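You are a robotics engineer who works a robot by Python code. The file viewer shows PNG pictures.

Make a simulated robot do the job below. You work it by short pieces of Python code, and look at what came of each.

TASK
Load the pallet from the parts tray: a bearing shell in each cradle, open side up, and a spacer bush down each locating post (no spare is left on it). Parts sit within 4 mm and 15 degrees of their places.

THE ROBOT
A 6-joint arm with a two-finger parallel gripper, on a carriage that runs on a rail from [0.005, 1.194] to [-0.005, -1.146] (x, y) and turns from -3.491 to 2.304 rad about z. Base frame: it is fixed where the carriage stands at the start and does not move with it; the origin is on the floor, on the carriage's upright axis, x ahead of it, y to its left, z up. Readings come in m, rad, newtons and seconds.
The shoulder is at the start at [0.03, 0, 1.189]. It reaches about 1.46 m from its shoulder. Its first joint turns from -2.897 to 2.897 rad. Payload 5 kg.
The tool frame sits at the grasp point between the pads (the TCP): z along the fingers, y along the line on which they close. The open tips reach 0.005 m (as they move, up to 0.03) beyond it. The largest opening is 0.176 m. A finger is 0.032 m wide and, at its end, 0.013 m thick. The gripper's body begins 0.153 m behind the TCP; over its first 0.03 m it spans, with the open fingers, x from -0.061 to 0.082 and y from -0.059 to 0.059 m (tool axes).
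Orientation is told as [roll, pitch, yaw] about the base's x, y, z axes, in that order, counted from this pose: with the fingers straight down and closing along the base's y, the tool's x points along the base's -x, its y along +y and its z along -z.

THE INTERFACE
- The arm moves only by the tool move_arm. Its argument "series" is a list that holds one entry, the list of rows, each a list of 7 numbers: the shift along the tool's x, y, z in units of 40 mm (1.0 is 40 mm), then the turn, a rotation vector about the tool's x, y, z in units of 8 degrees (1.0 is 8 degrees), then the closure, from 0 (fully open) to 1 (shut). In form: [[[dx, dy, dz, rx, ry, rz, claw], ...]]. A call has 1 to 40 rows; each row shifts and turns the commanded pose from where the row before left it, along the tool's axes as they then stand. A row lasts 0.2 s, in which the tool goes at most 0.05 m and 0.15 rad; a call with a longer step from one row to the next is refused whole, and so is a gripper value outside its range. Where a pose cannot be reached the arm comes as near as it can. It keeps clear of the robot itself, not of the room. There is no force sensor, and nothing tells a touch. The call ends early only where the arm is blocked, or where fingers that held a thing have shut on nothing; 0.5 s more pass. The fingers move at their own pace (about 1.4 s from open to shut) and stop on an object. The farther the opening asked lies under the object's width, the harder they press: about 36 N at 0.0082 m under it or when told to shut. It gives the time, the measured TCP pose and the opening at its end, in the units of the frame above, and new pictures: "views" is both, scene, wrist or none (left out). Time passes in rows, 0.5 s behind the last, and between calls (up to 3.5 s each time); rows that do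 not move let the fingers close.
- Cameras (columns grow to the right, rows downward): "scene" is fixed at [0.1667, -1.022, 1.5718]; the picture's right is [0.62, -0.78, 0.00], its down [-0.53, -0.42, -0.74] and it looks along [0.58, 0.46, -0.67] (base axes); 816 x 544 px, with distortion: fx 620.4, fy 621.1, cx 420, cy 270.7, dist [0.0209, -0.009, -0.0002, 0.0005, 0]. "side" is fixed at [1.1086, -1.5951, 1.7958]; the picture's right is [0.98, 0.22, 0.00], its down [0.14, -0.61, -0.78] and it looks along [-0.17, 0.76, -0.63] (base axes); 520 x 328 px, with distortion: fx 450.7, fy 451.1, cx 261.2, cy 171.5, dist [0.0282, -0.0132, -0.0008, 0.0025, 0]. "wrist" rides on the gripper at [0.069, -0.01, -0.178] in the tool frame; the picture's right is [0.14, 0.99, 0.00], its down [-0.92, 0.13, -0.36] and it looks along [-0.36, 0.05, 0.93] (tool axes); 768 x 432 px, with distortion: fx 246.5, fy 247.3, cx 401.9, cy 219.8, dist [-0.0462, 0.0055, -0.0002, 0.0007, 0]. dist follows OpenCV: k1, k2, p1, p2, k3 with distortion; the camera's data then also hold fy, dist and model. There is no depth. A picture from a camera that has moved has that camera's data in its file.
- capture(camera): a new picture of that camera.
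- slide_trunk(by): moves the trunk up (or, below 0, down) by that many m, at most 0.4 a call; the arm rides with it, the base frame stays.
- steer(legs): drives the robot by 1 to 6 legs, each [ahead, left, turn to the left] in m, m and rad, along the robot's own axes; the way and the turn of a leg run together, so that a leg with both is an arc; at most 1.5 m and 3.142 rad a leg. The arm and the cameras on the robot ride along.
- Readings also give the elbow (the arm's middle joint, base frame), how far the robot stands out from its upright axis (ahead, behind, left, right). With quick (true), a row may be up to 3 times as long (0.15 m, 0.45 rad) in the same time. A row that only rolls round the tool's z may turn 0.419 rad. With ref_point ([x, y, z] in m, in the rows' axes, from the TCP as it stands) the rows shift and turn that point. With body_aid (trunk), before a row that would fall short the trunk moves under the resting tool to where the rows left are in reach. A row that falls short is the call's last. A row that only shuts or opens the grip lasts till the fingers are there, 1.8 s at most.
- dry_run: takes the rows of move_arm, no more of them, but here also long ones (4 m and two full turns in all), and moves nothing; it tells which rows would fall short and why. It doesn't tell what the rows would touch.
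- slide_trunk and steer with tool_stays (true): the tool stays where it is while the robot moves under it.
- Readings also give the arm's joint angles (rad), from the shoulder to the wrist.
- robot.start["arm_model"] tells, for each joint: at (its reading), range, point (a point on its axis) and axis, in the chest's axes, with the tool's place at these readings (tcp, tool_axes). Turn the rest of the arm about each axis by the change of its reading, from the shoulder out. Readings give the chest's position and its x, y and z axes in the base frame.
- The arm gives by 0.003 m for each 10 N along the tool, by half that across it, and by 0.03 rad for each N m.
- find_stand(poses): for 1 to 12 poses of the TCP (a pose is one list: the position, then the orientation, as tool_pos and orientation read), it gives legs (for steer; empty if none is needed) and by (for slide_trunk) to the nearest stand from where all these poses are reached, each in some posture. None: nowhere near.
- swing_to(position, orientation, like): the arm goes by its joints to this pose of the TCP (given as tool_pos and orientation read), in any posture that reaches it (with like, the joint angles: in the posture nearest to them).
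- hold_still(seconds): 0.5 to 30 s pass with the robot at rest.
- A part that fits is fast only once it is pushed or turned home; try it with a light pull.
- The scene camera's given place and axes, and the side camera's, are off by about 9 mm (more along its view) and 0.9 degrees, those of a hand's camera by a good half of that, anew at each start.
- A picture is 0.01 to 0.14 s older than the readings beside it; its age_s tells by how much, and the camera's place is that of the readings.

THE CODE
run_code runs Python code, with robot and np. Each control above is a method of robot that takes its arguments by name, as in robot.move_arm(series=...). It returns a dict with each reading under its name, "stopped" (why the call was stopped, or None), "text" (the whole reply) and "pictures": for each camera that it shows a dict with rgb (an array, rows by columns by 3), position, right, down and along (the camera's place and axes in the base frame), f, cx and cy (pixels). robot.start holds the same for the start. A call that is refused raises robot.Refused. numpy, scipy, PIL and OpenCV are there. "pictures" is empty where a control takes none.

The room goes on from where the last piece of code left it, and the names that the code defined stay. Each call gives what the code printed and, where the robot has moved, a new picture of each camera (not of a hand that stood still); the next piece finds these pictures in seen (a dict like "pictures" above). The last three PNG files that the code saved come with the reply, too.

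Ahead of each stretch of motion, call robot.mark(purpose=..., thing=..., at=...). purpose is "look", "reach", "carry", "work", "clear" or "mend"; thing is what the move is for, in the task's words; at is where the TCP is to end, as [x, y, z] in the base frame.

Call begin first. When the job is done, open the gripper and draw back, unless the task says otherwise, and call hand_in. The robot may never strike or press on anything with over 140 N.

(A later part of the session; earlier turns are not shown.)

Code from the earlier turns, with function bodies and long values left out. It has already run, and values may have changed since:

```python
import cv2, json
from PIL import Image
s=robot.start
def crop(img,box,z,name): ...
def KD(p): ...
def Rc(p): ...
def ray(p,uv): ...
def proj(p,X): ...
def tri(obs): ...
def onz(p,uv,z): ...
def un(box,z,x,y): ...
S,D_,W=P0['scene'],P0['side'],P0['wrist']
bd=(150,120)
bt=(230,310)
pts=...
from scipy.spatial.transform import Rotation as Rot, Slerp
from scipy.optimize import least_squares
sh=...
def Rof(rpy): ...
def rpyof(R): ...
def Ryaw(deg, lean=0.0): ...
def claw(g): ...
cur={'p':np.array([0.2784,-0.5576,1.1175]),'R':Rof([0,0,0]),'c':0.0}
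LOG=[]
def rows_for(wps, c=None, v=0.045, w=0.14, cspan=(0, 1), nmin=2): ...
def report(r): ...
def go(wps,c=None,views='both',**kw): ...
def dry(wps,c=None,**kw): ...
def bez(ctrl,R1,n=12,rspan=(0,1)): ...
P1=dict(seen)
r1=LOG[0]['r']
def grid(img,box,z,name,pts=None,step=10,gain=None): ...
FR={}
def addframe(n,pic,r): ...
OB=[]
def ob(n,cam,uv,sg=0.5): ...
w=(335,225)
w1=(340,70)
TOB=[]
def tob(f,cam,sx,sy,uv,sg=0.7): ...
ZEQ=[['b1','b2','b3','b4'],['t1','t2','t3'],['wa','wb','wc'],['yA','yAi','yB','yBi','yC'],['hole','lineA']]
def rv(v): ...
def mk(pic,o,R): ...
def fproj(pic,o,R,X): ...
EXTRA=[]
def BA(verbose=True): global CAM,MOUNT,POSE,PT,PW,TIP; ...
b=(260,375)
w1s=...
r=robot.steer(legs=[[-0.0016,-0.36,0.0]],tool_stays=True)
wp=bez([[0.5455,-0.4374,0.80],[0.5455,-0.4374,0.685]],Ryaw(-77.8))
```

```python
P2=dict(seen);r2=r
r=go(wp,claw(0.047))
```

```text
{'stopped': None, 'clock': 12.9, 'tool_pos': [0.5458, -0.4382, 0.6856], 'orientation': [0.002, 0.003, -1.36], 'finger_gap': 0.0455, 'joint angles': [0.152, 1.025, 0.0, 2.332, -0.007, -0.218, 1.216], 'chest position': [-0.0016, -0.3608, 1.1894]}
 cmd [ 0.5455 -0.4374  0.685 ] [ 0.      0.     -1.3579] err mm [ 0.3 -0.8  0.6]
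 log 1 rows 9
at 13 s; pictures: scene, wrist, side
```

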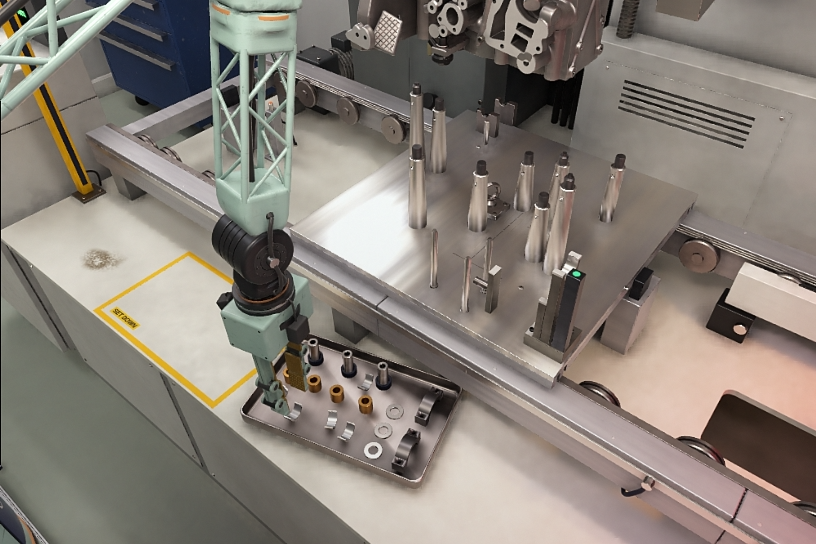

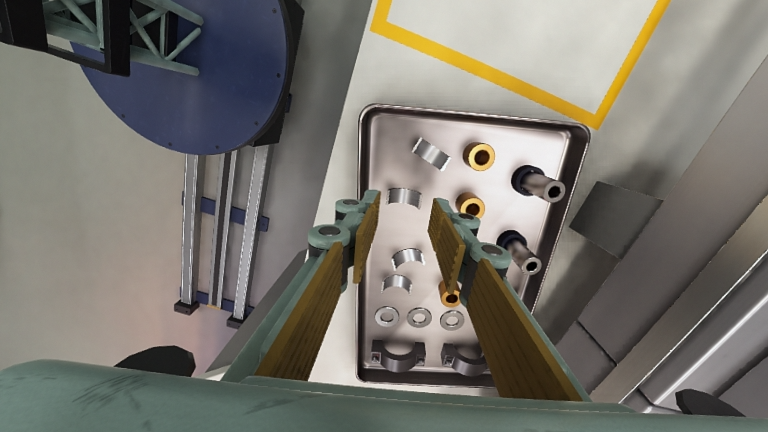

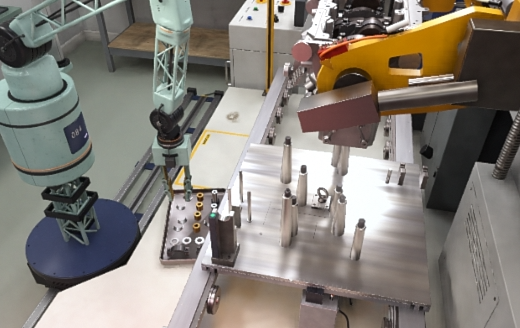

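```python
P3=dict(seen);r3=r
addframe('w3',P3['wrist'],r3)
grid(P3['wrist']['rgb'],(350,125,510,245),8,'a.png')
grid(P3['wrist']['rgb'],(350,235,490,345),8,'b.png')
grid(P3['wrist']['rgb'],(490,100,620,285),6,'c.png')
```

```text
at 13 s; pictures: a.png, b.png, c.png
```

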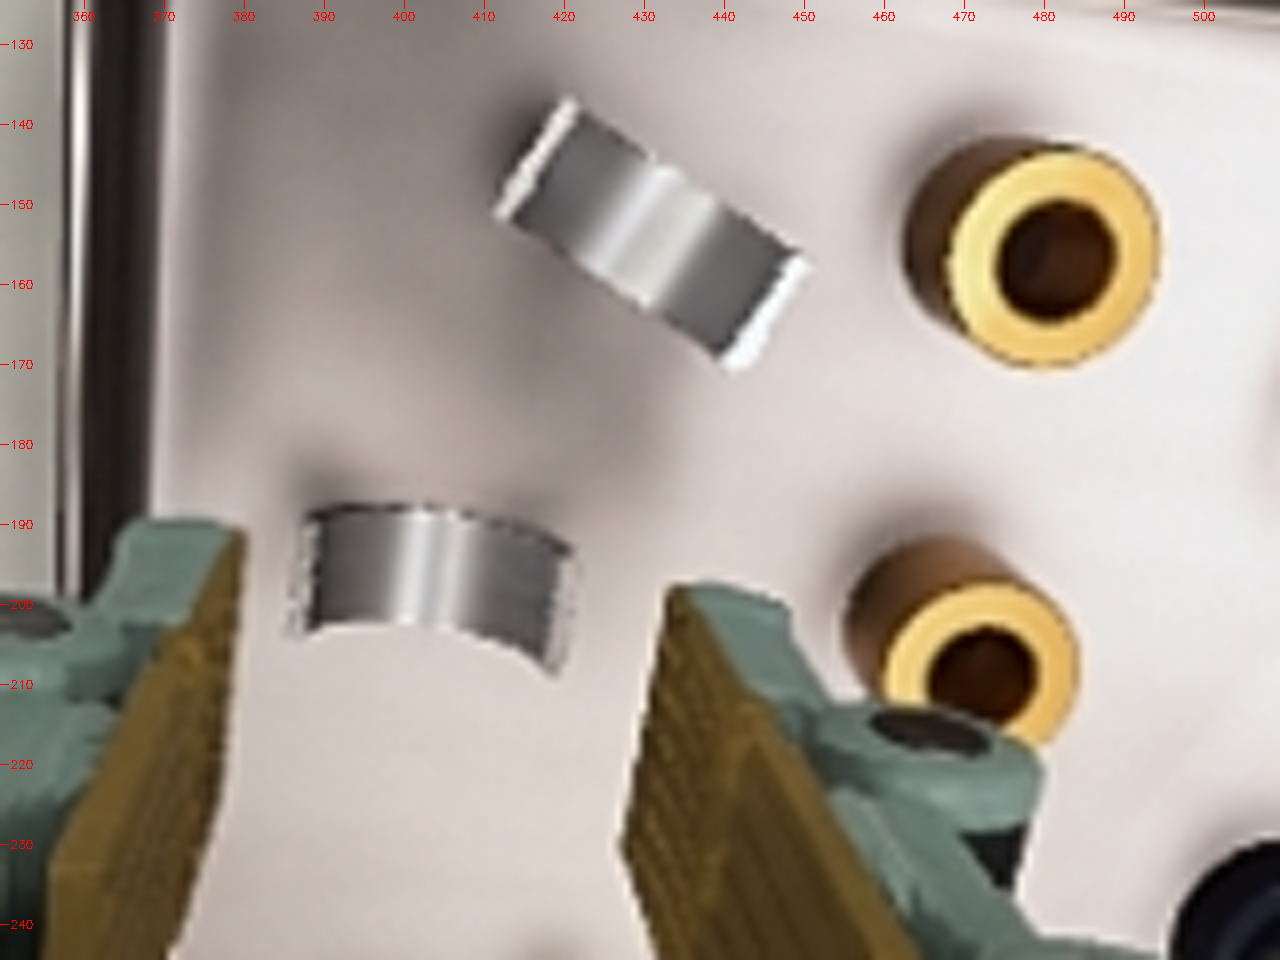

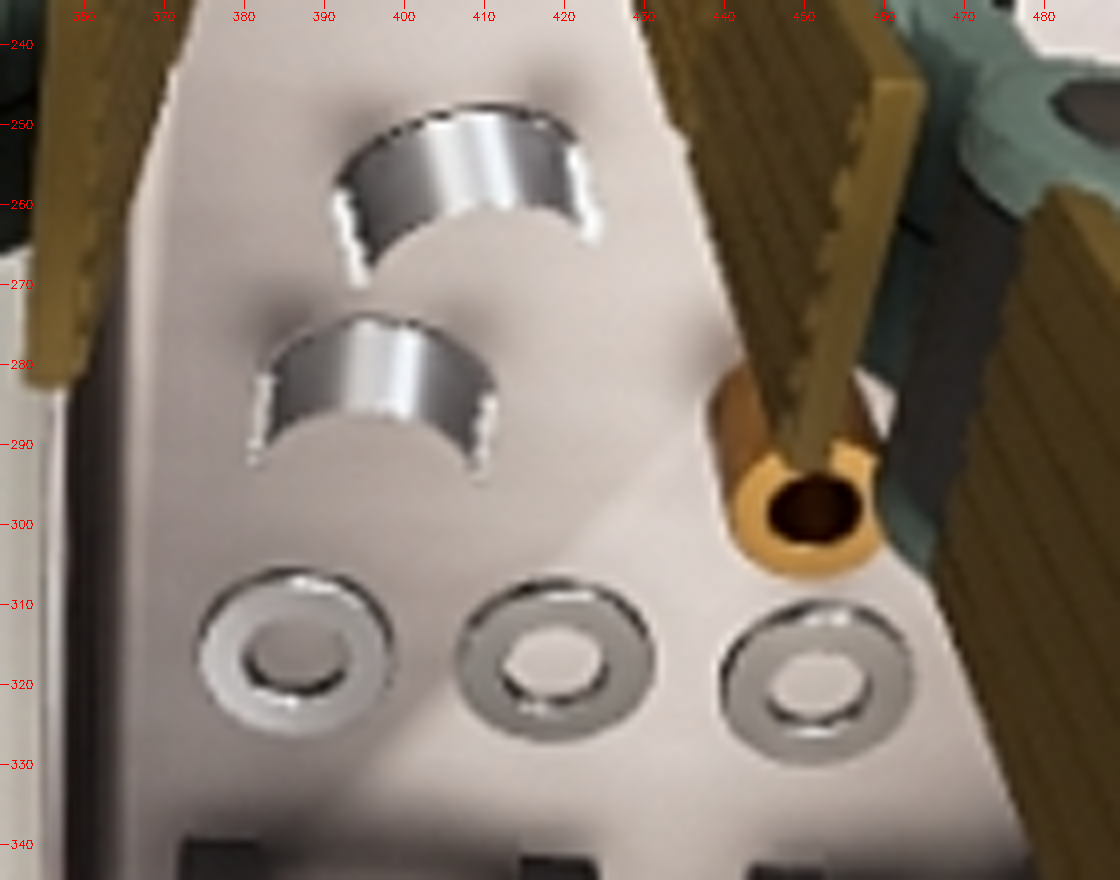

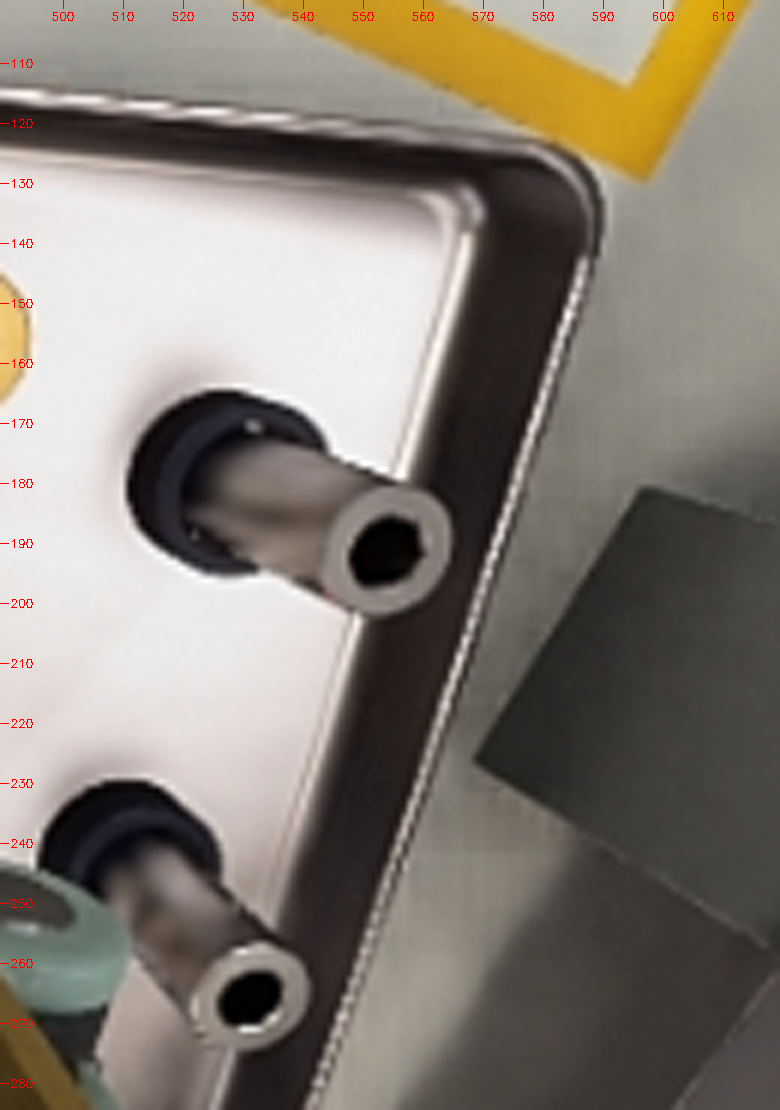

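```python
import inspect
a3=(350,125);b3=(350,235);c3=(490,100)
for n,q in dict(b1=(1056,259),b2=(982,676),s1a=(536,158),s1b=(766,314),s2a=(302,577),s2b=(565,614)).items(): ob(n,'w3',un(a3,8,*q),0.35)
for n,q in dict(b4=(814,509),wa=(296,655),wb=(556,664),wc=(819,686),s3a=(349,238),s3b=(584,194),s4a=(260,419),s4b=(485,435)).items(): ob(n,'w3',un(b3,8,*q),0.35)
for n,q in dict(t1=(387,551),t2=(250,997),yB=(647,184),yBi=(629,89)).items(): ob(n,'w3',un(c3,6,*q),0.35)
ob('yA','w3',(370,31),1.0)
for k in sh:
    for e,sl in (('a',slice(0,2)),('b',slice(2,4))):
        ob(f's{k}{e}','S',un((260,375),10,*np.mean(sh[k][sl],0)),0.5);ob(f's{k}{e}','w1',un(w1,6,*np.mean(w1s[k][sl],0)),0.6)
tob('w3','w3',1,-1,un(a3,8,246,531));tob('w3','w3',1,1,un(a3,8,668,585));tob('w3','w3',-1,1,un(a3,8,620,848))
def BA(verbose=True):
    global CAM,PT,MOUNT,TIP,POSE,PW,MNOM
    fn=list(FR)
    mp=np.mean([f['R'].T@(f['pic']['position']-f['p']) for f in FR.values()]+[[0.069,-0.01,-0.178]]*3,0)
    mR=Rot.from_matrix(np.array([f['R'].T@Rc(f['pic']) for f in FR.values()])).mean().as_matrix();MNOM=(mp,mR)
    base={'S':S,'D':D_,**{n:FR[n]['pic'] for n in fn}}
    names=[n for n in dict.fromkeys(o[0] for o in OB) if sum(o[0]==n for o in OB)>1]
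    X0=np.array([tri([(CAM.get(o[1],base[o[1]]),o[2]) for o in OB if o[0]==n])[0] for n in names])
    tf=list(dict.fromkeys(t[0] for t in TOB))
    obs=[o for o in OB if o[0] in names]
    byc={c:(np.array([names.index(o[0]) for o in obs if o[1]==c],int),np.array([o[2] for o in obs if o[1]==c]),np.array([o[3] for o in obs if o[1]==c])) for c in base if any(o[1]==c for o in obs)}
    nf=len(fn);i0=21+6*nf;i1=i0+len(tf)+2
    pr={}
    for n,f in FR.items():
        R2=Rc(f['pic'])@mR.T;p2=f['pic']['position']-R2@mp
        pr[n]=((f['p']+p2)/2,rv(0.5*Rot.from_matrix(R2@f['R'].T).as_rotvec())@f['R'])
    RS,RD=Rc(S),Rc(D_)
    def unpack(x):
        RR=Rot.from_rotvec(np.r_[[x[3:6],x[9:12],x[15:18],[0,0,x[20]]],x[21:i0].reshape(-1,6)[:,3:]]).as_matrix()
        cam={'S':(S['position']+x[0:3],RR[0]@RS),'D':(D_['position']+x[6:9],RR[1]@RD)}
        M=(mp+x[12:15],RR[2]@mR);pose={}
        for i,n in enumerate(fn):
            p=pr[n][0]+x[21+6*i:24+6*i];R=RR[4+i]@pr[n][1]
            if n in('w0','w1'): p=RR[3]@p+[x[18],x[19],0];R=RR[3]@R
            pose[n]=(p,R);cam[n]=(p+R@M[0],R@M[1])
        return cam,M,pose,dict(zip(tf,x[i0:i1-2])),x[i1-2:i1],x[i1:].reshape(-1,3)
    def res(x,show=False):
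        cam,M,pose,tip,pw,X=unpack(x)
        r=[x[0:3]/.006,x[3:6]/.009,x[6:9]/.006,x[9:12]/.009,x[12:15]/.003,x[15:18]/.005,x[18:21]/.002,(x[21:i0].reshape(-1,6)/np.array([.0004]*3+[.0012]*3)).ravel(),[(pw[0]-.016)/.0005,pw[1]/.0005,(tip['w0']-.005)/.0007,(tip['w1']-.0297)/.0007]]
        for c,(ix,uv,sg) in byc.items():
            e=fproj(base[c],*cam[c],X[ix])-uv;r.append((e/sg[:,None]).ravel())
            if show: print(c,'rms',np.sqrt((e**2).mean()).round(2),[(names[i],ee.round(1)) for i,ee,g in zip(ix,e,sg) if np.abs(ee).max()>2*g])
        for f,c,sx,sy,uv,sg in TOB:
            p,R=pose[f];e=fproj(base[c],*cam[c],p+R@np.array([sx*pw[0],sy*(FR[f]['gap']/2+pw[1]),tip[f]]))[0]-uv;r.append(e/sg)
            if show and np.abs(e).max()>1: print('tip',f,c,sx,sy,e.round(1))
        D=dict(zip(names,X))
        for g in ZEQ:
            z=np.array([D[n][2] for n in g if n in D])
            if len(z)>1: r.append((z-z.mean())/.0003)
        for f in EXTRA: r.append(np.atleast_1d(f(D)))
        return np.concatenate(r)
    x0=np.r_[np.zeros(i0),[TIP.get(t,0.029) for t in tf],0.016,0,X0.ravel()]
    sol=least_squares(res,x0,x_scale=0.001,loss='soft_l1',f_scale=2,max_nfev=30)
    cam,MOUNT,POSE,TIP,PW,X=unpack(sol.x);res(sol.x,True)
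    sd=np.sqrt(np.diag(np.linalg.inv(sol.jac.T@sol.jac)))
    CAM={c:mk(base[c],*cam[c]) for c in cam};PT=dict(zip(names,X))
    print('corr',sol.x[:18].reshape(3,6),sol.x[18:21],'sd mount',sd[12:18]);print('tip',{k:round(float(v),4) for k,v in TIP.items()},PW)
    if verbose:
        for n,X_,e in zip(names,X,sd[i1:].reshape(-1,3)):
            if verbose is True or n in verbose: print(n,X_,(e*1e3).round(1))
BA()
def tool(f,X): p,R=POSE[f];return (np.array(X)-p)@R
for k in range(1,5):
    a_,b_=PT[f's{k}a'],PT[f's{k}b'];d=b_-a_;print(k,(a_+b_)/2,np.linalg.norm(d),np.degrees(np.arctan2(d[1],d[0])),tool('w3',(a_+b_)/2))
print(POSE['w3'][0],rpyof(POSE['w3'][1]))
C=CAM['w3']
print('bush OD',np.linalg.norm(onz(C,un(a3,8,949,259),PT['b1'][2])-onz(C,un(a3,8,1162,259),PT['b1'][2])),'ID',np.linalg.norm(onz(C,un(a3,8,996,259),PT['b1'][2])-onz(C,un(a3,8,1118,259),PT['b1'][2])))
print('tube ID',np.linalg.norm(onz(C,un(c3,6,350,551),PT['t1'][2])-onz(C,un(c3,6,424,551),PT['t1'][2])))
print('shell1 OD',np.linalg.norm(onz(C,un(a3,8,526,152),PT['s1a'][2])-onz(C,un(a3,8,777,321),PT['s1a'][2])))
print('wall foot',tool('w3',onz(C,un(a3,8,152,480),0.608)),'rim',tool('w3',onz(C,un(a3,8,80,480),0.628)))
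print('shell2 bottom edge', [tool('w3',onz(C,un(a3,8,420,626),z)) for z in (0.604,0.606,0.608)], tool('w3',onz(C,un(a3,8,428,657),PT['s2a'][2])))
```

```text
S rms 0.33 []
D rms 0.18 []
w0 rms 0.22 []
w1 rms 0.38 [('s4a', array([-0.1,  1.4]))]
w3 rms 0.19 []
corr [[ 0.0016 -0.0066  0.0078 -0.0061  0.0061 -0.0089]
 [ 0.0008  0.003   0.004  -0.0018 -0.0052 -0.0002]
 [ 0.002  -0.0028  0.     -0.0024  0.0031  0.0056]] [-0.0004  0.0002  0.0001] sd mount [0.0005 0.0005 0.0009 0.0017 0.0017 0.0021]
tip {'w0': 0.0049, 'w1': 0.0299, 'w3': 0.03} [0.0159 0.0003]
post1top [ 0.8173 -0.5499  0.9255] [2.6 2.6 3. ]
post1bot [ 0.8178 -0.551   0.7995] [2.  1.6 2.3]
post2top [ 0.803  -0.6281  0.917 ] [2.5 2.4 3. ]
post3top [ 0.8634 -0.6297  0.9176] [2.6 2.4 2.9]
post3bot [ 0.8631 -0.6298  0.7982] [2.6 2.5 3.4]
green [ 0.8107 -0.8059  0.9793] [1.7 1.6 1.8]
hole [ 0.9097 -0.677   0.7989] [1.5 1.5 1.7]
b1 [ 0.6002 -0.3711  0.6266] [0.6 0.6 1.4]
b2 [ 0.6143 -0.4213  0.6265] [0.6 0.6 1.4]
b3 [ 0.6239 -0.4717  0.6266] [0.8 0.8 1.4]
b4 [ 0.6392 -0.5301  0.6266] [0.7 0.8 1.4]
pin [ 1.1895 -0.7048  0.9446] [3.2 2.7 2.9]
pin2 [ 0.94   -0.4155  0.9767] [3.1 3.2 3. ]
pin3 [ 1.0061 -0.5149  0.9499] [2.3 1.7 1.7]
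pin4 [ 0.986  -0.696   1.0084] [2.8 2.4 2.6]
pin5 [ 0.9983 -0.6517  0.9423] [2.8 2.5 2.8]
t1 [ 0.6627 -0.3754  0.6582] [0.8 0.6 1.4]
t2 [ 0.6821 -0.4478  0.6582] [0.8 0.7 1.4]
t3 [ 0.7019 -0.5206  0.6582] [1.1 1.  1.4]
wa [ 0.5805 -0.6007  0.6052] [0.7 0.8 1.3]
wb [ 0.6221 -0.588   0.6052] [0.7 0.8 1.3]
wc [ 0.6659 -0.5782  0.6051] [0.8 0.9 1.4]
yA [ 0.4643 -0.3027  0.5989] [0.8 0.9 1.7]
yAi [ 0.476  -0.2912  0.5989] [0.9 1.  1.7]
yB [ 0.7133 -0.3037  0.5989] [1.1 0.8 1.7]
yBi [ 0.7012 -0.2917  0.5989] [1.1 0.8 1.7]
yC [0.4656 0.1047 0.5989] [1.9 2.3 1.7]
lineA [ 0.912  -0.5244  0.7989] [1.8 1.5 1.7]
s1a [ 0.5387 -0.3816  0.6194] [0.6 0.6 2.1]
s1b [ 0.5717 -0.3891  0.6202] [0.7 0.6 2.1]
s2a [ 0.5287 -0.4401  0.6189] [0.6 0.7 1.7]
s2b [ 0.5625 -0.4334  0.6187] [0.6 0.7 1.8]
s3a [ 0.5603 -0.5134  0.6193] [0.6 0.8 1.6]
s3b [ 0.5891 -0.4949  0.6203] [0.7 0.8 1.6]
s4a [ 0.5578 -0.5469  0.6197] [0.6 0.9 1.5]
s4b [ 0.5908 -0.5388  0.6193] [0.7 0.9 1.5]
1 [ 0.5552 -0.3854  0.6198] 0.0338699017104028 -12.837970132545275 [0.0489 0.0197 0.0662]
2 [ 0.5456 -0.4368  0.6188] 0.03441589703582223 11.29739402087825 [ 0.0006 -0.0004  0.067 ]
3 [ 0.5747 -0.5042  0.6198] 0.03425947526662202 32.72851605736461 [-0.0714  0.014   0.0658]
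4 [ 0.5743 -0.5428  0.6195] 0.03391178790687412 13.78872840282805 [-0.1091  0.0056  0.066 ]
[ 0.546  -0.4375  0.6858] [ 0.0028  0.0033 -1.3608]
bush OD 0.025507191908759445 ID 0.014609543203512303
tube ID 0.011172798720445996
shell1 OD 0.03706824328743427
wall foot [ 0.0082 -0.0389  0.0777] rim [ 0.012  -0.0455  0.0577]
shell2 bottom edge [array([-0.0083, -0.0009,  0.0817]), array([-0.0077, -0.001 ,  0.0797]), array([-0.007 , -0.0011,  0.0777])] [-0.0077 -0.      0.0669]
at 13 s; pictures: none, as the robot has not moved
```

```python
def est(r,pic):
    mp,mR=MNOM;R1=Rof(r['orientation']);R2=Rc(pic)@mR.T;p2=pic['position']-R2@mp
    return (np.array(r['tool_pos'])+p2)/2,rv(0.5*Rot.from_matrix(R2@R1.T).as_rotvec())@R1
def sync(f): cur['p'],cur['R']=POSE[f][0].copy(),POSE[f][1].copy()
def grip(g,views='both'):
    c=claw(g);r=robot.move_arm(series=[[[0,0,0,0,0,0,c]]],views=views);cur['c']=c;report(r);LOG.append(dict(r=r,p=cur['p'].copy(),R=cur['R'].copy(),c=c));return r
sync('w3')
Rg=Ryaw(-78.3);sc=(PT['s2a']+PT['s2b'])/2;sc[2]=0.6195
pg=sc-Rg@np.array([-0.006,0,0.0248])
robot.mark(purpose='reach',thing='bearing shell',at=[float(x) for x in pg])
r=go([(pg,Rg)],v=0.02)
r4a=r
r=grip(0.031)
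grid(r4a['pictures']['wrist']['rgb'],(350,170,470,260),9,'a.png')
grid(r['pictures']['wrist']['rgb'],(350,170,470,260),9,'b.png')
grid(r['pictures']['scene']['rgb'],(250,360,350,440),10,'c.png')
```

```text
{'stopped': None, 'clock': 14.2, 'tool_pos': [0.5442, -0.4301, 0.6438], 'orientation': [0.001, 0.003, -1.36], 'finger_gap': 0.0455, 'joint angles': [0.14, 1.103, 0.0, 2.307, -0.003, -0.271, 1.227], 'chest position': [-0.0017, -0.3608, 1.1894]}
 cmd [ 0.5444 -0.4309  0.6443] [ 0.      0.     -1.3666] err mm [-0.1959  0.7996 -0.5   ]
 log 2 rows 4
{'stopped': None, 'clock': 15.0, 'tool_pos': [0.5443, -0.4301, 0.6439], 'orientation': [-0.005, -0.003, -1.362], 'finger_gap': 0.0367, 'joint angles': [0.134, 1.101, 0.0, 2.302, 0.019, -0.258, 1.208], 'chest position': [-0.0018, -0.3608, 1.1894]}
 cmd [ 0.5444 -0.4309  0.6443] [ 0.      0.     -1.3666] err mm [-0.0959  0.7996 -0.4   ]
at 15 s; pictures: scene, wrist, side, a.png, b.png, c.png
```

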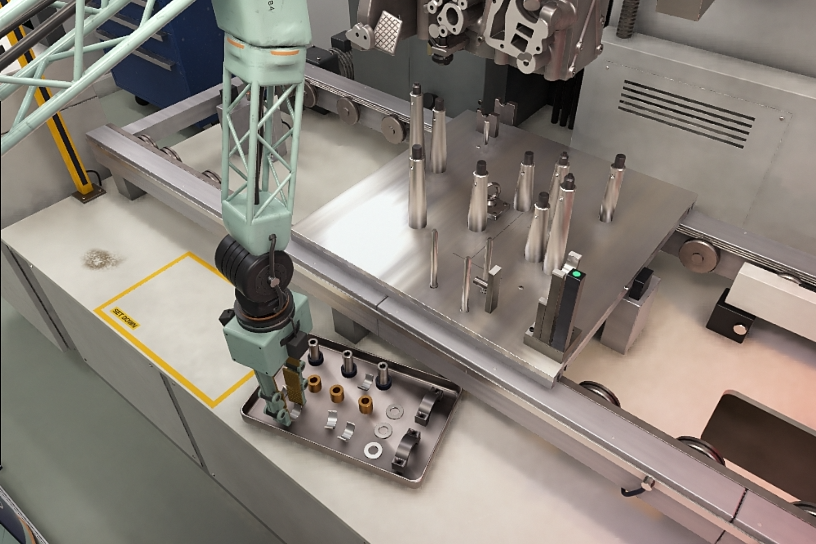

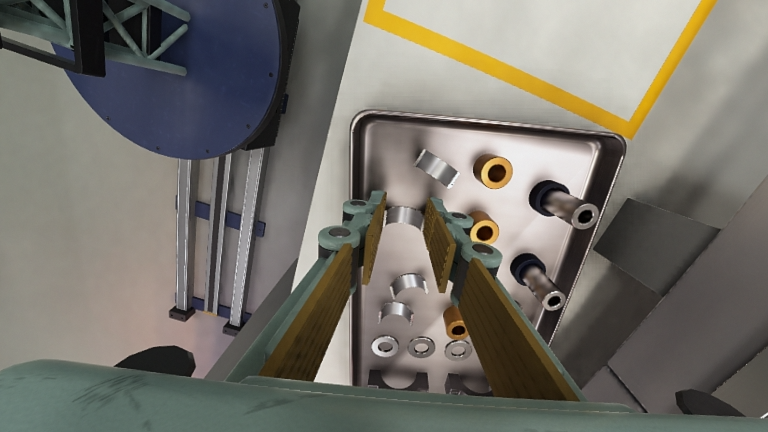

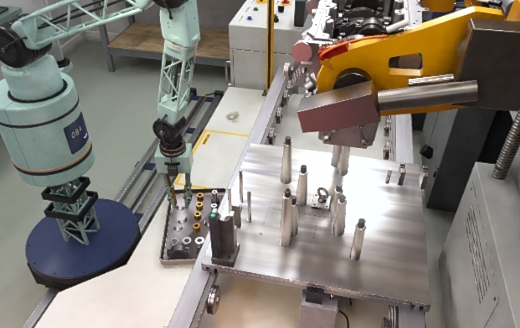

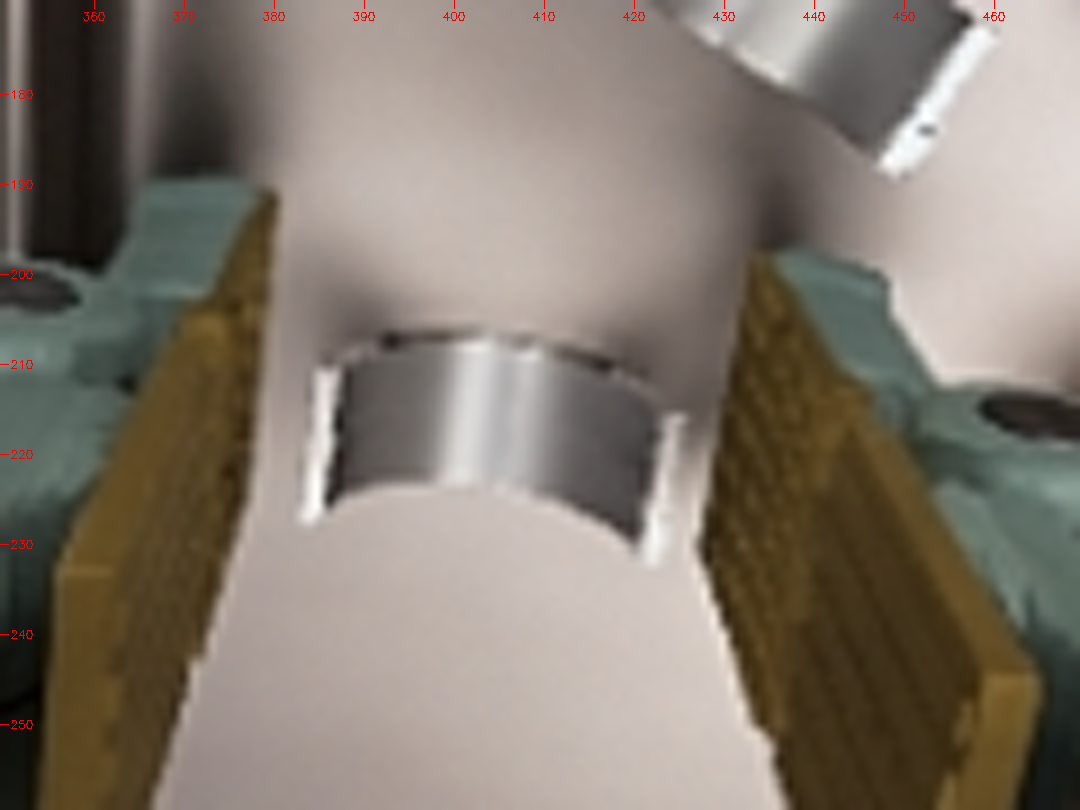

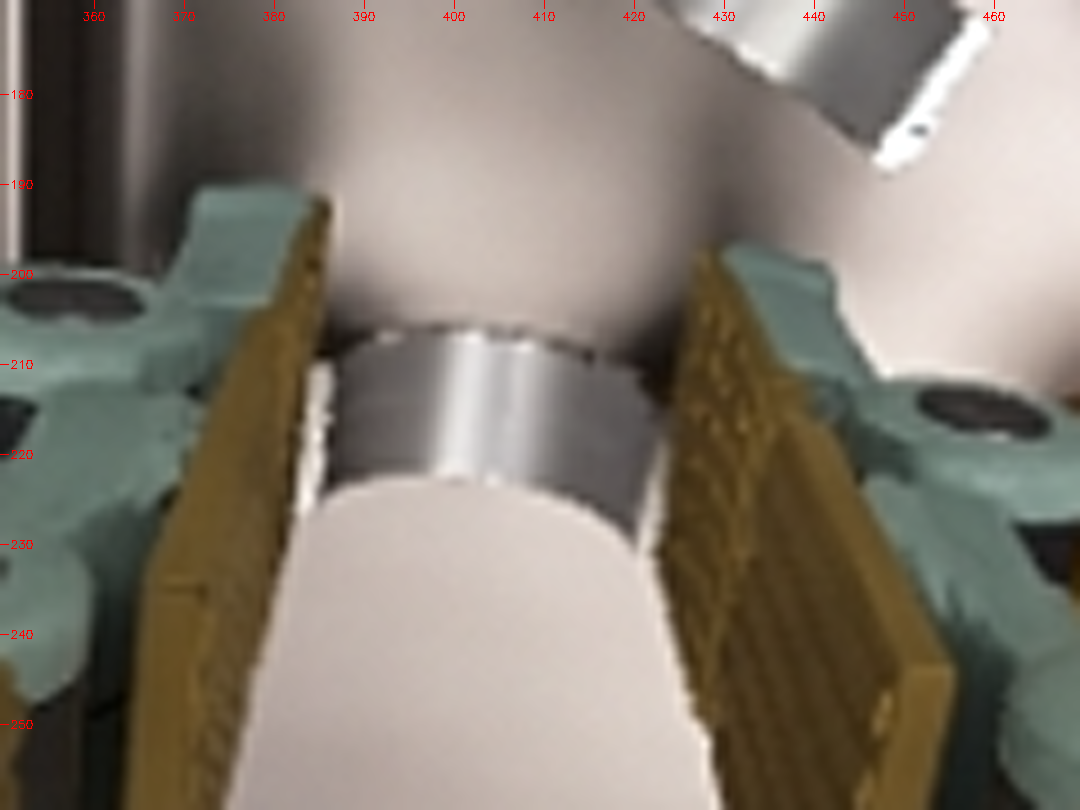

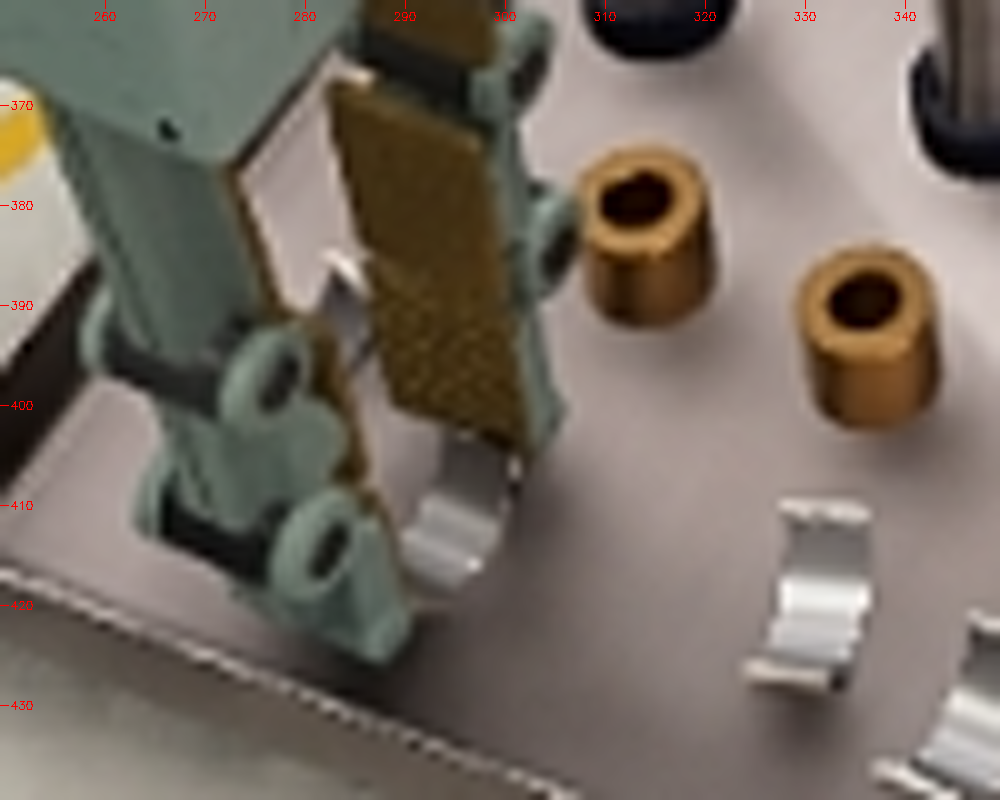

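```python
P4=dict(seen);r4=r
def wcam(p,R): return mk(W,np.array(p)+R@MOUNT[0],R@MOUNT[1])
b=(515,235)
print(tri([(CAM['S'],un(b,8,483,162)),(CAM['D'],un((205,200),20,537,270))]))
crS={'n':[(298,305),(325,268),(402,305),(382,343)],'f':[(428,160),(455,126),(538,162),(510,198)]}
cp=np.array([onz(CAM['S'],un(b,8,*q),0.971) for v in crS.values() for q in v]);print(cp,cp.mean(0))
lp=cp+[0,0.016,-0.075]
print('engine',tri([(CAM['S'],(388,30)),(CAM['D'],(301,52))]))
im=P4['wrist']['rgb'].copy();im=cv2.resize(im,None,fx=2,fy=2)
for pp,col in (((0.74,-0.74,1.07),(255,0,0)),((0.80,-0.775,1.08),(0,0,255)),((0.70,-0.70,1.05),(0,160,0))):
    for q in proj(wcam(pp,Ryaw(-90)),np.r_[cp,lp,[PT['post1top'],PT['post2top'],PT['post3top']]]): cv2.circle(im,(int(q[0]*2),int(q[1]*2)),3,col,-1)
Image.fromarray(im).save('a.png')
```

```text
(array([ 0.8545, -0.7821,  0.9722]), [array([-0.1, -0.3]), array([-0.1,  0.2])])
[[ 0.7998 -0.7745  0.971 ]
 [ 0.8115 -0.7734  0.971 ]
 [ 0.8113 -0.7891  0.971 ]
 [ 0.8003 -0.7911  0.971 ]
 [ 0.8495 -0.7739  0.971 ]
 [ 0.8612 -0.7732  0.971 ]
 [ 0.8615 -0.7901  0.971 ]
 [ 0.8493 -0.7908  0.971 ]] [ 0.8305 -0.782   0.971 ]
engine (array([ 0.9502, -0.3368,  1.1981]), [array([ -5.4, -19.8]), array([-2.4, 10.6])])
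at 15 s; pictures: a.png
```

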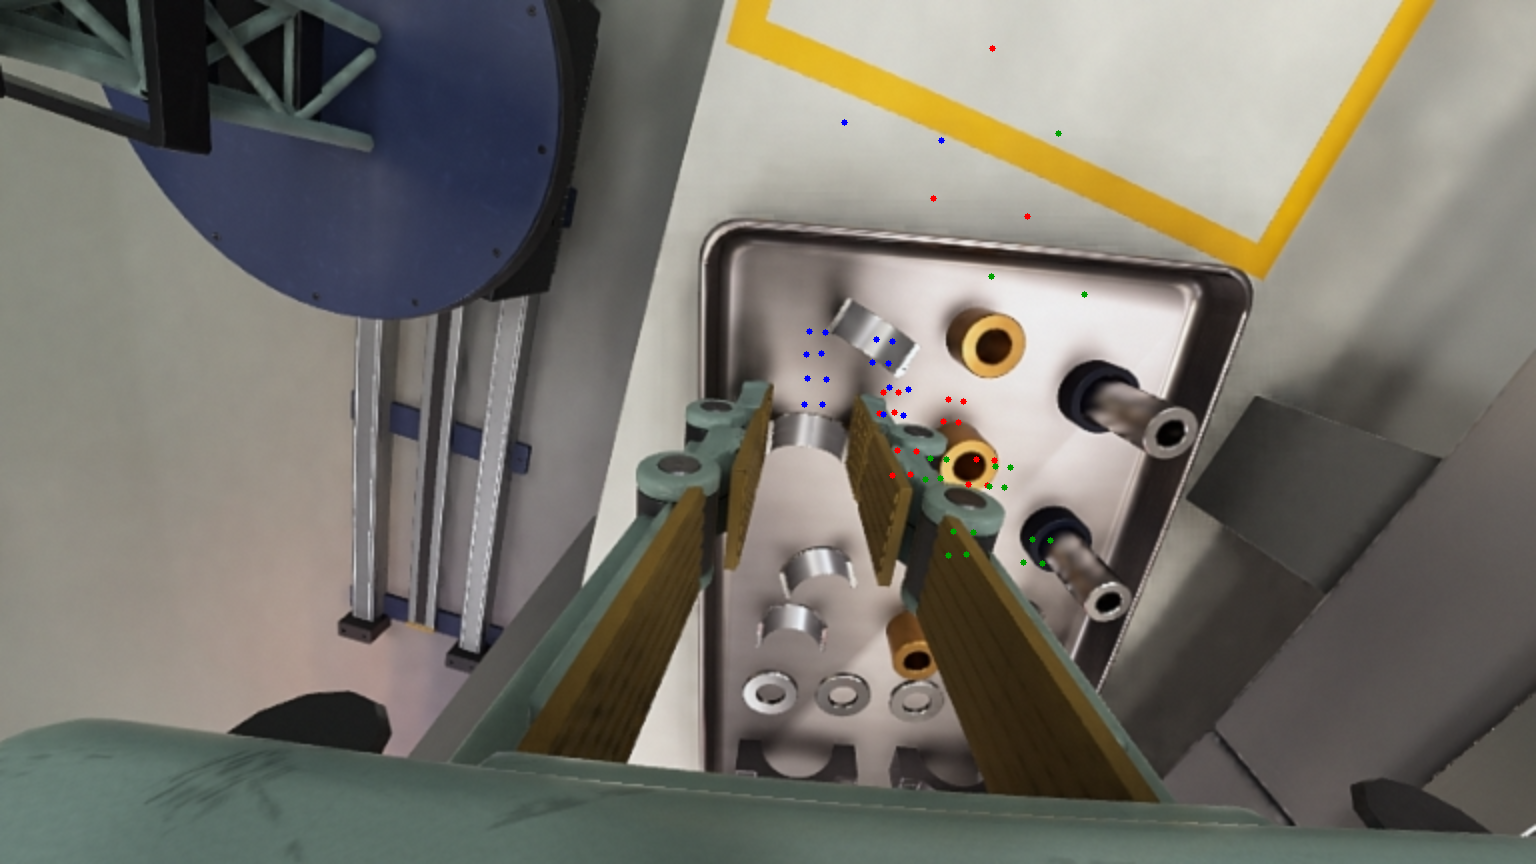

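```python
p0=cur['p']
wp=bez([[p0[0],p0[1],0.88],[0.62,-0.62,1.12],[0.812,-0.777,1.09]],Ryaw(-90),rspan=(0.15,0.9))
dry(wp)
robot.mark(purpose='carry',thing='bearing shell',at=[0.8305,-0.776,1.003])
r=go(wp,v=0.04)
```

```text
18 every row is in reach
{'stopped': None, 'clock': 20.0, 'tool_pos': [0.8137, -0.7733, 1.0917], 'orientation': [-0.008, -0.001, -1.562], 'finger_gap': 0.0367, 'joint angles': [0.487, 0.735, 0.0, 1.407, -0.003, 1.005, 1.08], 'chest position': [-0.0018, -0.3608, 1.1894]}
 cmd [ 0.812 -0.777  1.09 ] [ 0.      0.     -1.5708] err mm [1.7 3.7 1.7]
 log 4 rows 20
at 20 s; pictures: scene, wrist, side
```

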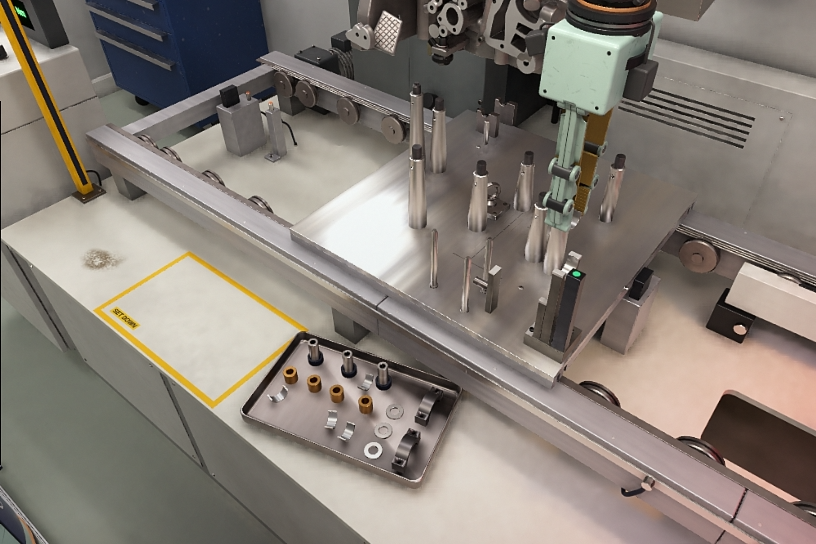

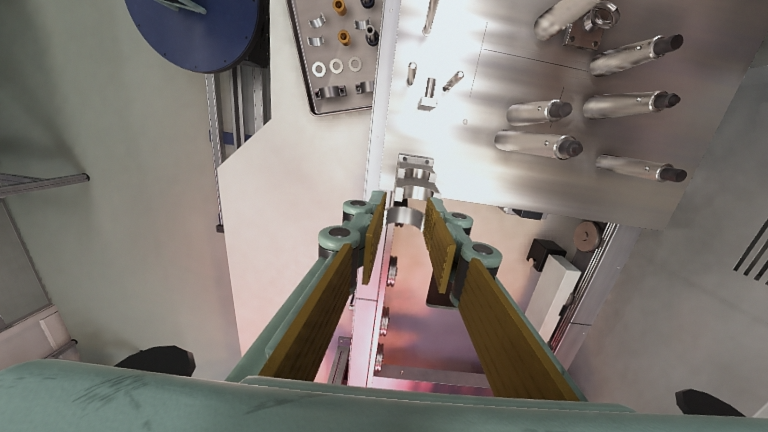

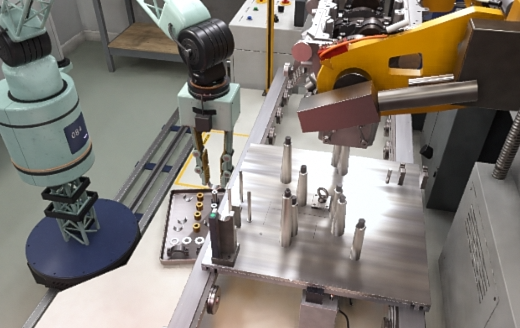

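```python
P5=dict(seen);r5=r
addframe('w5',P5['wrist'],r5)
grid(P5['wrist']['rgb'],(370,140,460,240),11,'a.png',gain=1.3)
grid(P5['wrist']['rgb'],(395,0,505,135),8,'b.png',gain=1.8)
grid(P5['scene']['rgb'],(530,180,610,310),9,'c.png')
for L in LOG: print(est(L['r'],L['r']['pictures']['wrist'])[0],rpyof(est(L['r'],L['r']['pictures']['wrist'])[1]),L['r']['orientation'])
```

```text
[ 0.5198 -0.4492  0.9794] [-0.0056  0.0023 -1.3641] [-0.005, 0.002, -1.365]
[ 0.546  -0.4375  0.6856] [ 0.0027  0.0034 -1.3607] [0.002, 0.003, -1.36]
[ 0.5442 -0.4305  0.6439] [ 0.001   0.0028 -1.3604] [0.001, 0.003, -1.36]
[ 0.5448 -0.43    0.644 ] [-0.0054 -0.0022 -1.362 ] [-0.005, -0.003, -1.362]
[ 0.8133 -0.7737  1.0915] [-0.0078  0.     -1.5624] [-0.008, -0.001, -1.562]
at 20 s; pictures: a.png, b.png, c.png
```

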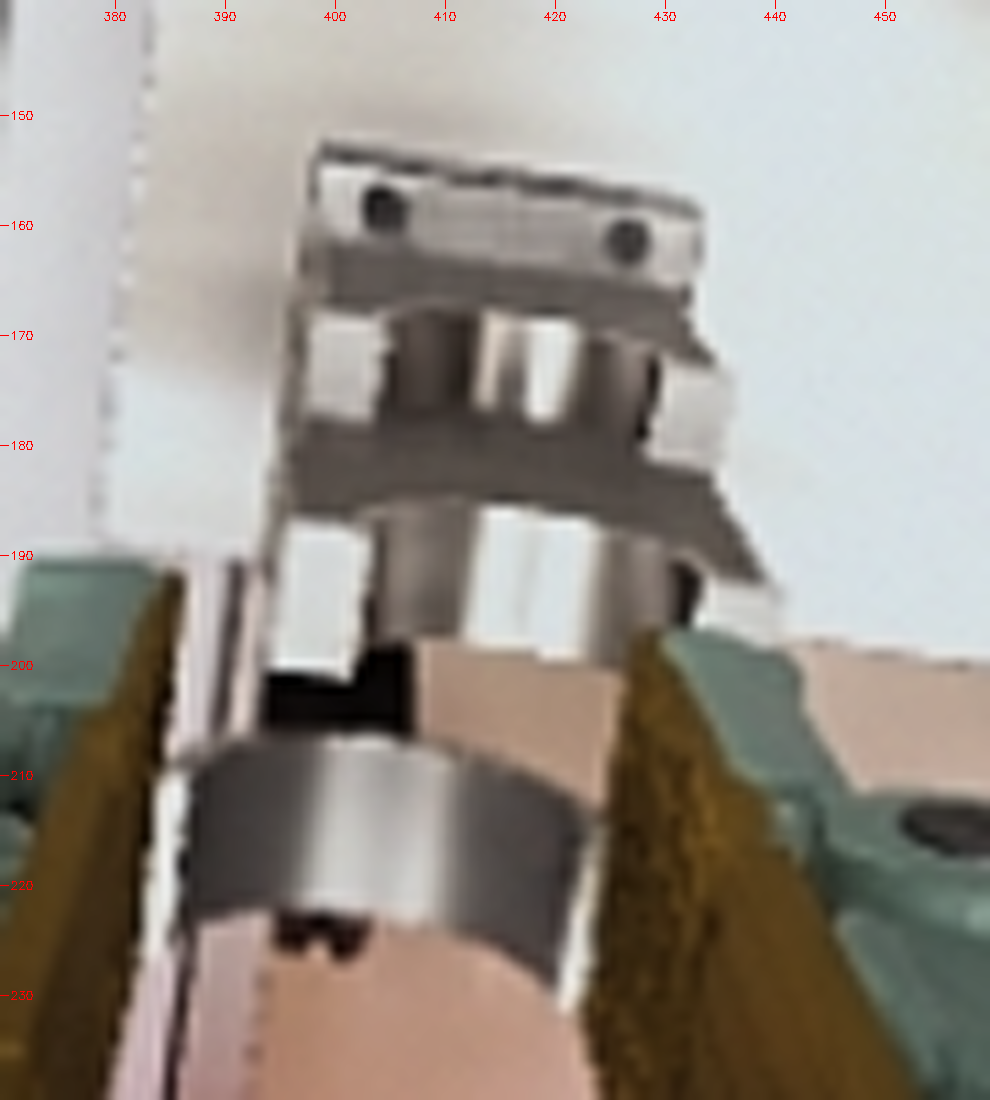

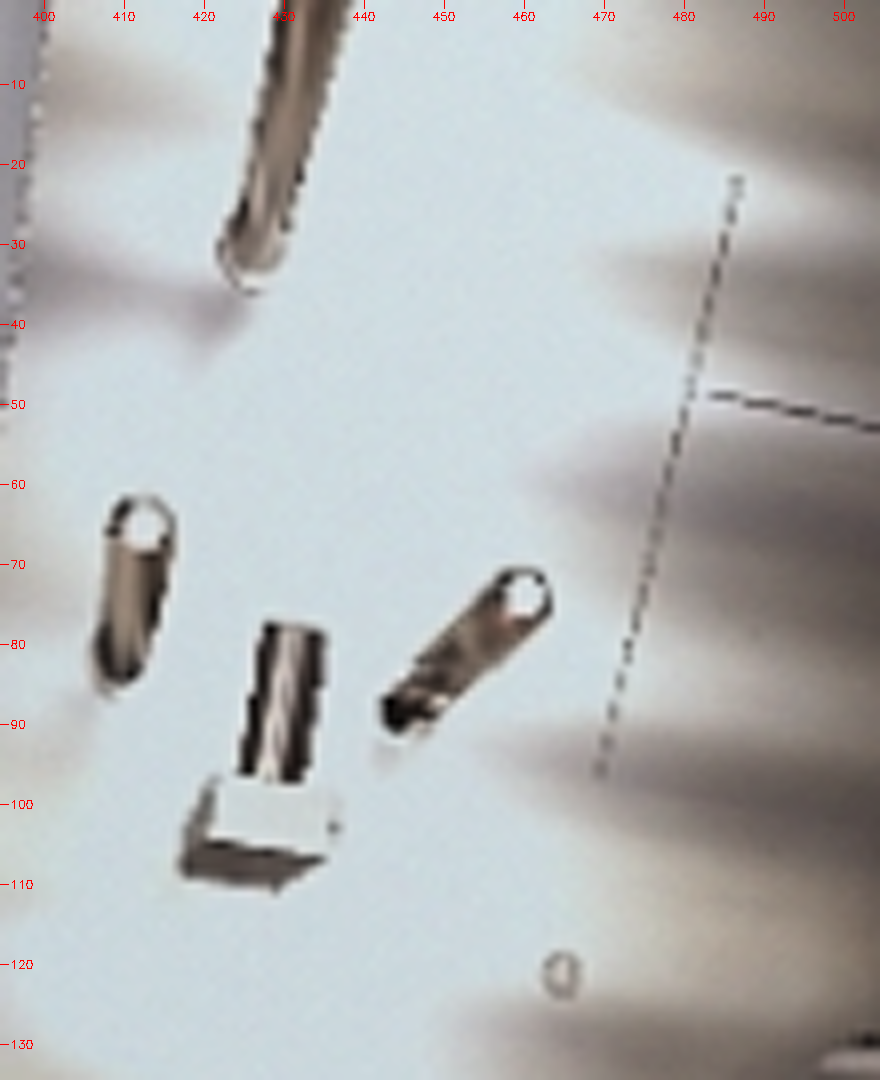

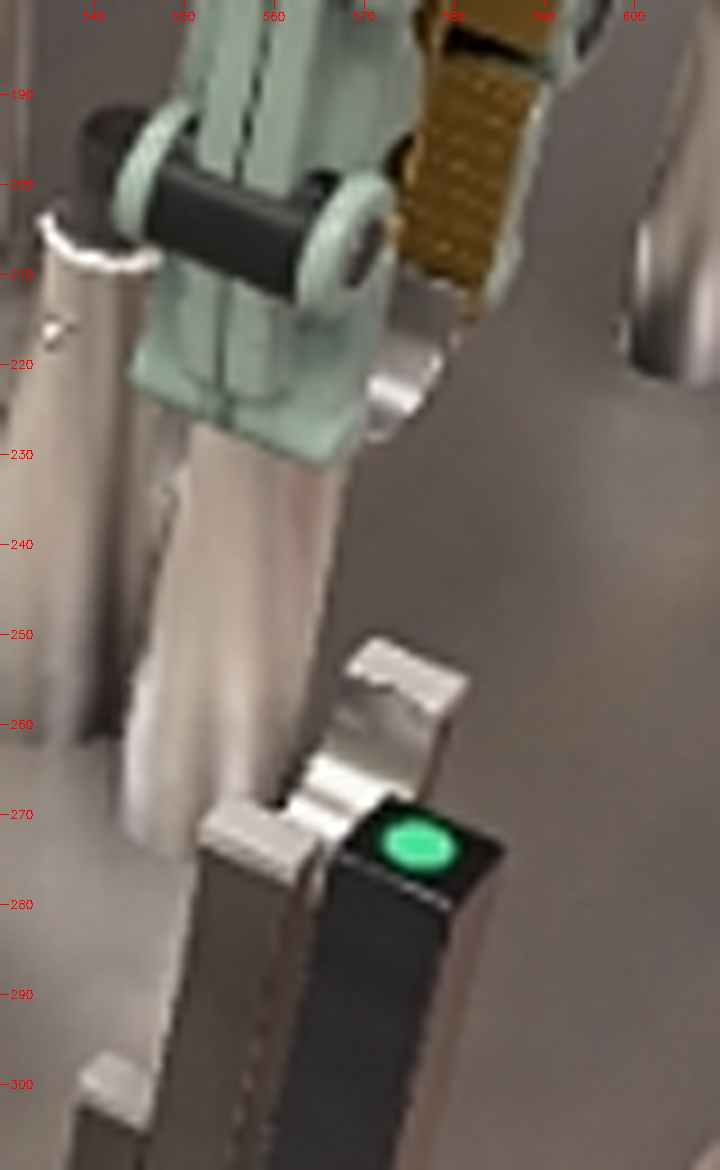

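```python
a5=(370,140);b5=(395,0);c5=(530,180)
# horn corners: n/f (near/far), o/i (outer/inner), p/m (+y/-y)
for n,q in dict(Tnop=(284,515),Tnip=(372,526),Tnom=(265,668),Tnim=(352,680),Tfip=(702,577),Tfop=(787,588),Lnop=(314,310),Lnip=(389,318),Lnom=(303,414),Lnim=(376,423),Lfip=(662,360),Lfop=(735,367),Lfim=(646,458),Lfom=(718,470),bolt1=(384,208),bolt2=(628,243)).items(): ob(n,'w5',un(a5,11,*q),0.45)
for n,q in dict(Tnop=(197,837),Tnip=(228,795),Tnom=(292,884),Tnim=(318,840),Tfip=(346,672),Tfop=(376,636),Tfom=(470,680),Tfim=(440,716),Lnop=(78,1092),Lnip=(106,1050),Lnom=(145,1128)).items(): ob(n,'S',un(c5,9,*q),0.5)
ob('bolt1','S',un((515,235),8,133,753),0.6);ob('bolt1','w0',un((262,335),16,652,373),0.5);ob('bolt2','w0',un((262,335),16,660,536),0.5)
for n,q in dict(Tfip=(503,217),Tfop=(590,225),Tfom=(563,320),Tfim=(487,315)).items(): ob(n,'D',un((205,200),20,*q),0.6)
for n,q in dict(hole=(562,975),lineA=(738,176)).items(): ob(n,'w5',un(b5,8,*q),0.5)
for n,q in dict(post2top=(143,524),post3top=(525,594)).items(): ob(n,'w5',un(b5,8,*q),0.35)
ob('post1bot','w5',un(b5,8,252,255),0.8)
for n,q in dict(k1=(220,776),k2=(207,840),k3=(327,857),k4=(342,790)).items(): ob(n,'w5',un(b5,8,*q),0.7)
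for n,q in dict(k1=(663,520),k2=(706,545),k3=(779,474),k4=(733,448)).items(): ob(n,'S',un((415,215),9,*q),0.5)
ob('peg','w5',un(b5,8,295,627),0.7);ob('peg','S',un((415,215),9,538,578),0.9)
tob('w5','w5',1,-1,un(a5,11,184,570));tob('w5','w5',1,1,un(a5,11,632,632));tob('w5','S',-1,1,un(c5,9,477,320))
ZEQ+= [['Tnop','Tnip','Tnom','Tnim','Tfip','Tfop','Tfom','Tfim'],['Lnop','Lnip','Lnom','Lnim','Lfip','Lfop','Lfim','Lfom'],['k1','k2','k3','k4']]
grid(P5['wrist']['rgb'],(295,0,395,100),9,'a.png',pts=proj(wcam(*est(r5,P5['wrist'])),[PT[k] for k in('wa','wb','wc','b4','b3','t3')]))
grid(P5['wrist']['rgb'],(540,20,700,190),6,'b.png',pts=proj(wcam(*est(r5,P5['wrist'])),[PT[k] for k in('pin','pin4','pin5')]))
BA([k for k in dict.fromkeys(o[0] for o in OB) if k[0] in 'TLkpgh'])
```

```text
S rms 0.34 []
D rms 0.24 []
w0 rms 0.24 []
w1 rms 0.42 [('s4a', array([-0.2,  1.4]))]
w3 rms 0.14 []
w5 rms 0.24 []
corr [[ 0.0022 -0.007   0.0087 -0.0062  0.0081 -0.0105]
 [ 0.0031  0.0005  0.0009 -0.0008 -0.0029 -0.001 ]
 [ 0.0015 -0.0025  0.     -0.0019  0.0053  0.0064]] [ 0.0003 -0.0002 -0.0002] sd mount [0.0005 0.0004 0.0009 0.0016 0.0014 0.0018]
tip {'w0': 0.0049, 'w1': 0.0299, 'w3': 0.0299, 'w5': 0.0302} [0.0159 0.0002]
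post1top [ 0.8184 -0.5507  0.9239] [2.4 2.4 2.9]
post1bot [ 0.8179 -0.553   0.7982] [1.2 1.1 2. ]
post2top [ 0.8029 -0.6294  0.9163] [0.7 0.8 2.2]
post3top [ 0.8645 -0.6302  0.9158] [0.8 0.8 2.3]
post3bot [ 0.8639 -0.6308  0.7964] [2.4 2.3 3.3]
green [ 0.8118 -0.807   0.9776] [1.2 0.9 1.5]
hole [ 0.91   -0.6788  0.7978] [0.9 0.9 1.4]
pin [ 1.1906 -0.7066  0.9425] [2.8 2.2 2.7]
pin2 [ 0.9414 -0.4165  0.9752] [2.8 3.  2.9]
pin3 [ 1.0072 -0.5164  0.9486] [2.1 1.4 1.6]
pin4 [ 0.9873 -0.6974  1.0066] [2.4 1.9 2.4]
pin5 [ 0.9995 -0.653   0.9405] [2.5 2.1 2.7]
Tnop [ 0.8019 -0.7742  0.9695] [0.7 0.7 1.1]
Tnip [ 0.8122 -0.7738  0.9696] [0.7 0.7 1.1]
Tnom [ 0.8018 -0.7919  0.9695] [0.7 0.7 1.1]
Tnim [ 0.8122 -0.7914  0.9697] [0.7 0.7 1.1]
Tfip [ 0.8502 -0.7744  0.9697] [0.7 0.7 1.1]
Tfop [ 0.8603 -0.7742  0.9697] [0.7 0.7 1.1]
Lnop [ 0.8025 -0.7618  0.9019] [0.8 0.7 1.3]
Lnip [ 0.813  -0.7611  0.902 ] [0.8 0.7 1.3]
Lnom [ 0.8026 -0.7755  0.9019] [0.8 0.7 1.3]
Tfom [ 0.8616 -0.7915  0.9696] [1.1 0.9 1.1]
Tfim [ 0.8509 -0.7918  0.9696] [1.1 0.9 1.1]
k1 [ 0.8216 -0.6602  0.8891] [1.  0.9 1.4]
k2 [ 0.8209 -0.6703  0.8891] [1.  0.9 1.4]
k3 [ 0.8436 -0.6704  0.8891] [1.  0.9 1.4]
k4 [ 0.8444 -0.6597  0.8891] [1.  0.9 1.4]
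peg [ 0.8344 -0.6275  0.845 ] [1.3 1.2 3. ]
at 20 s; pictures: a.png, b.png
```

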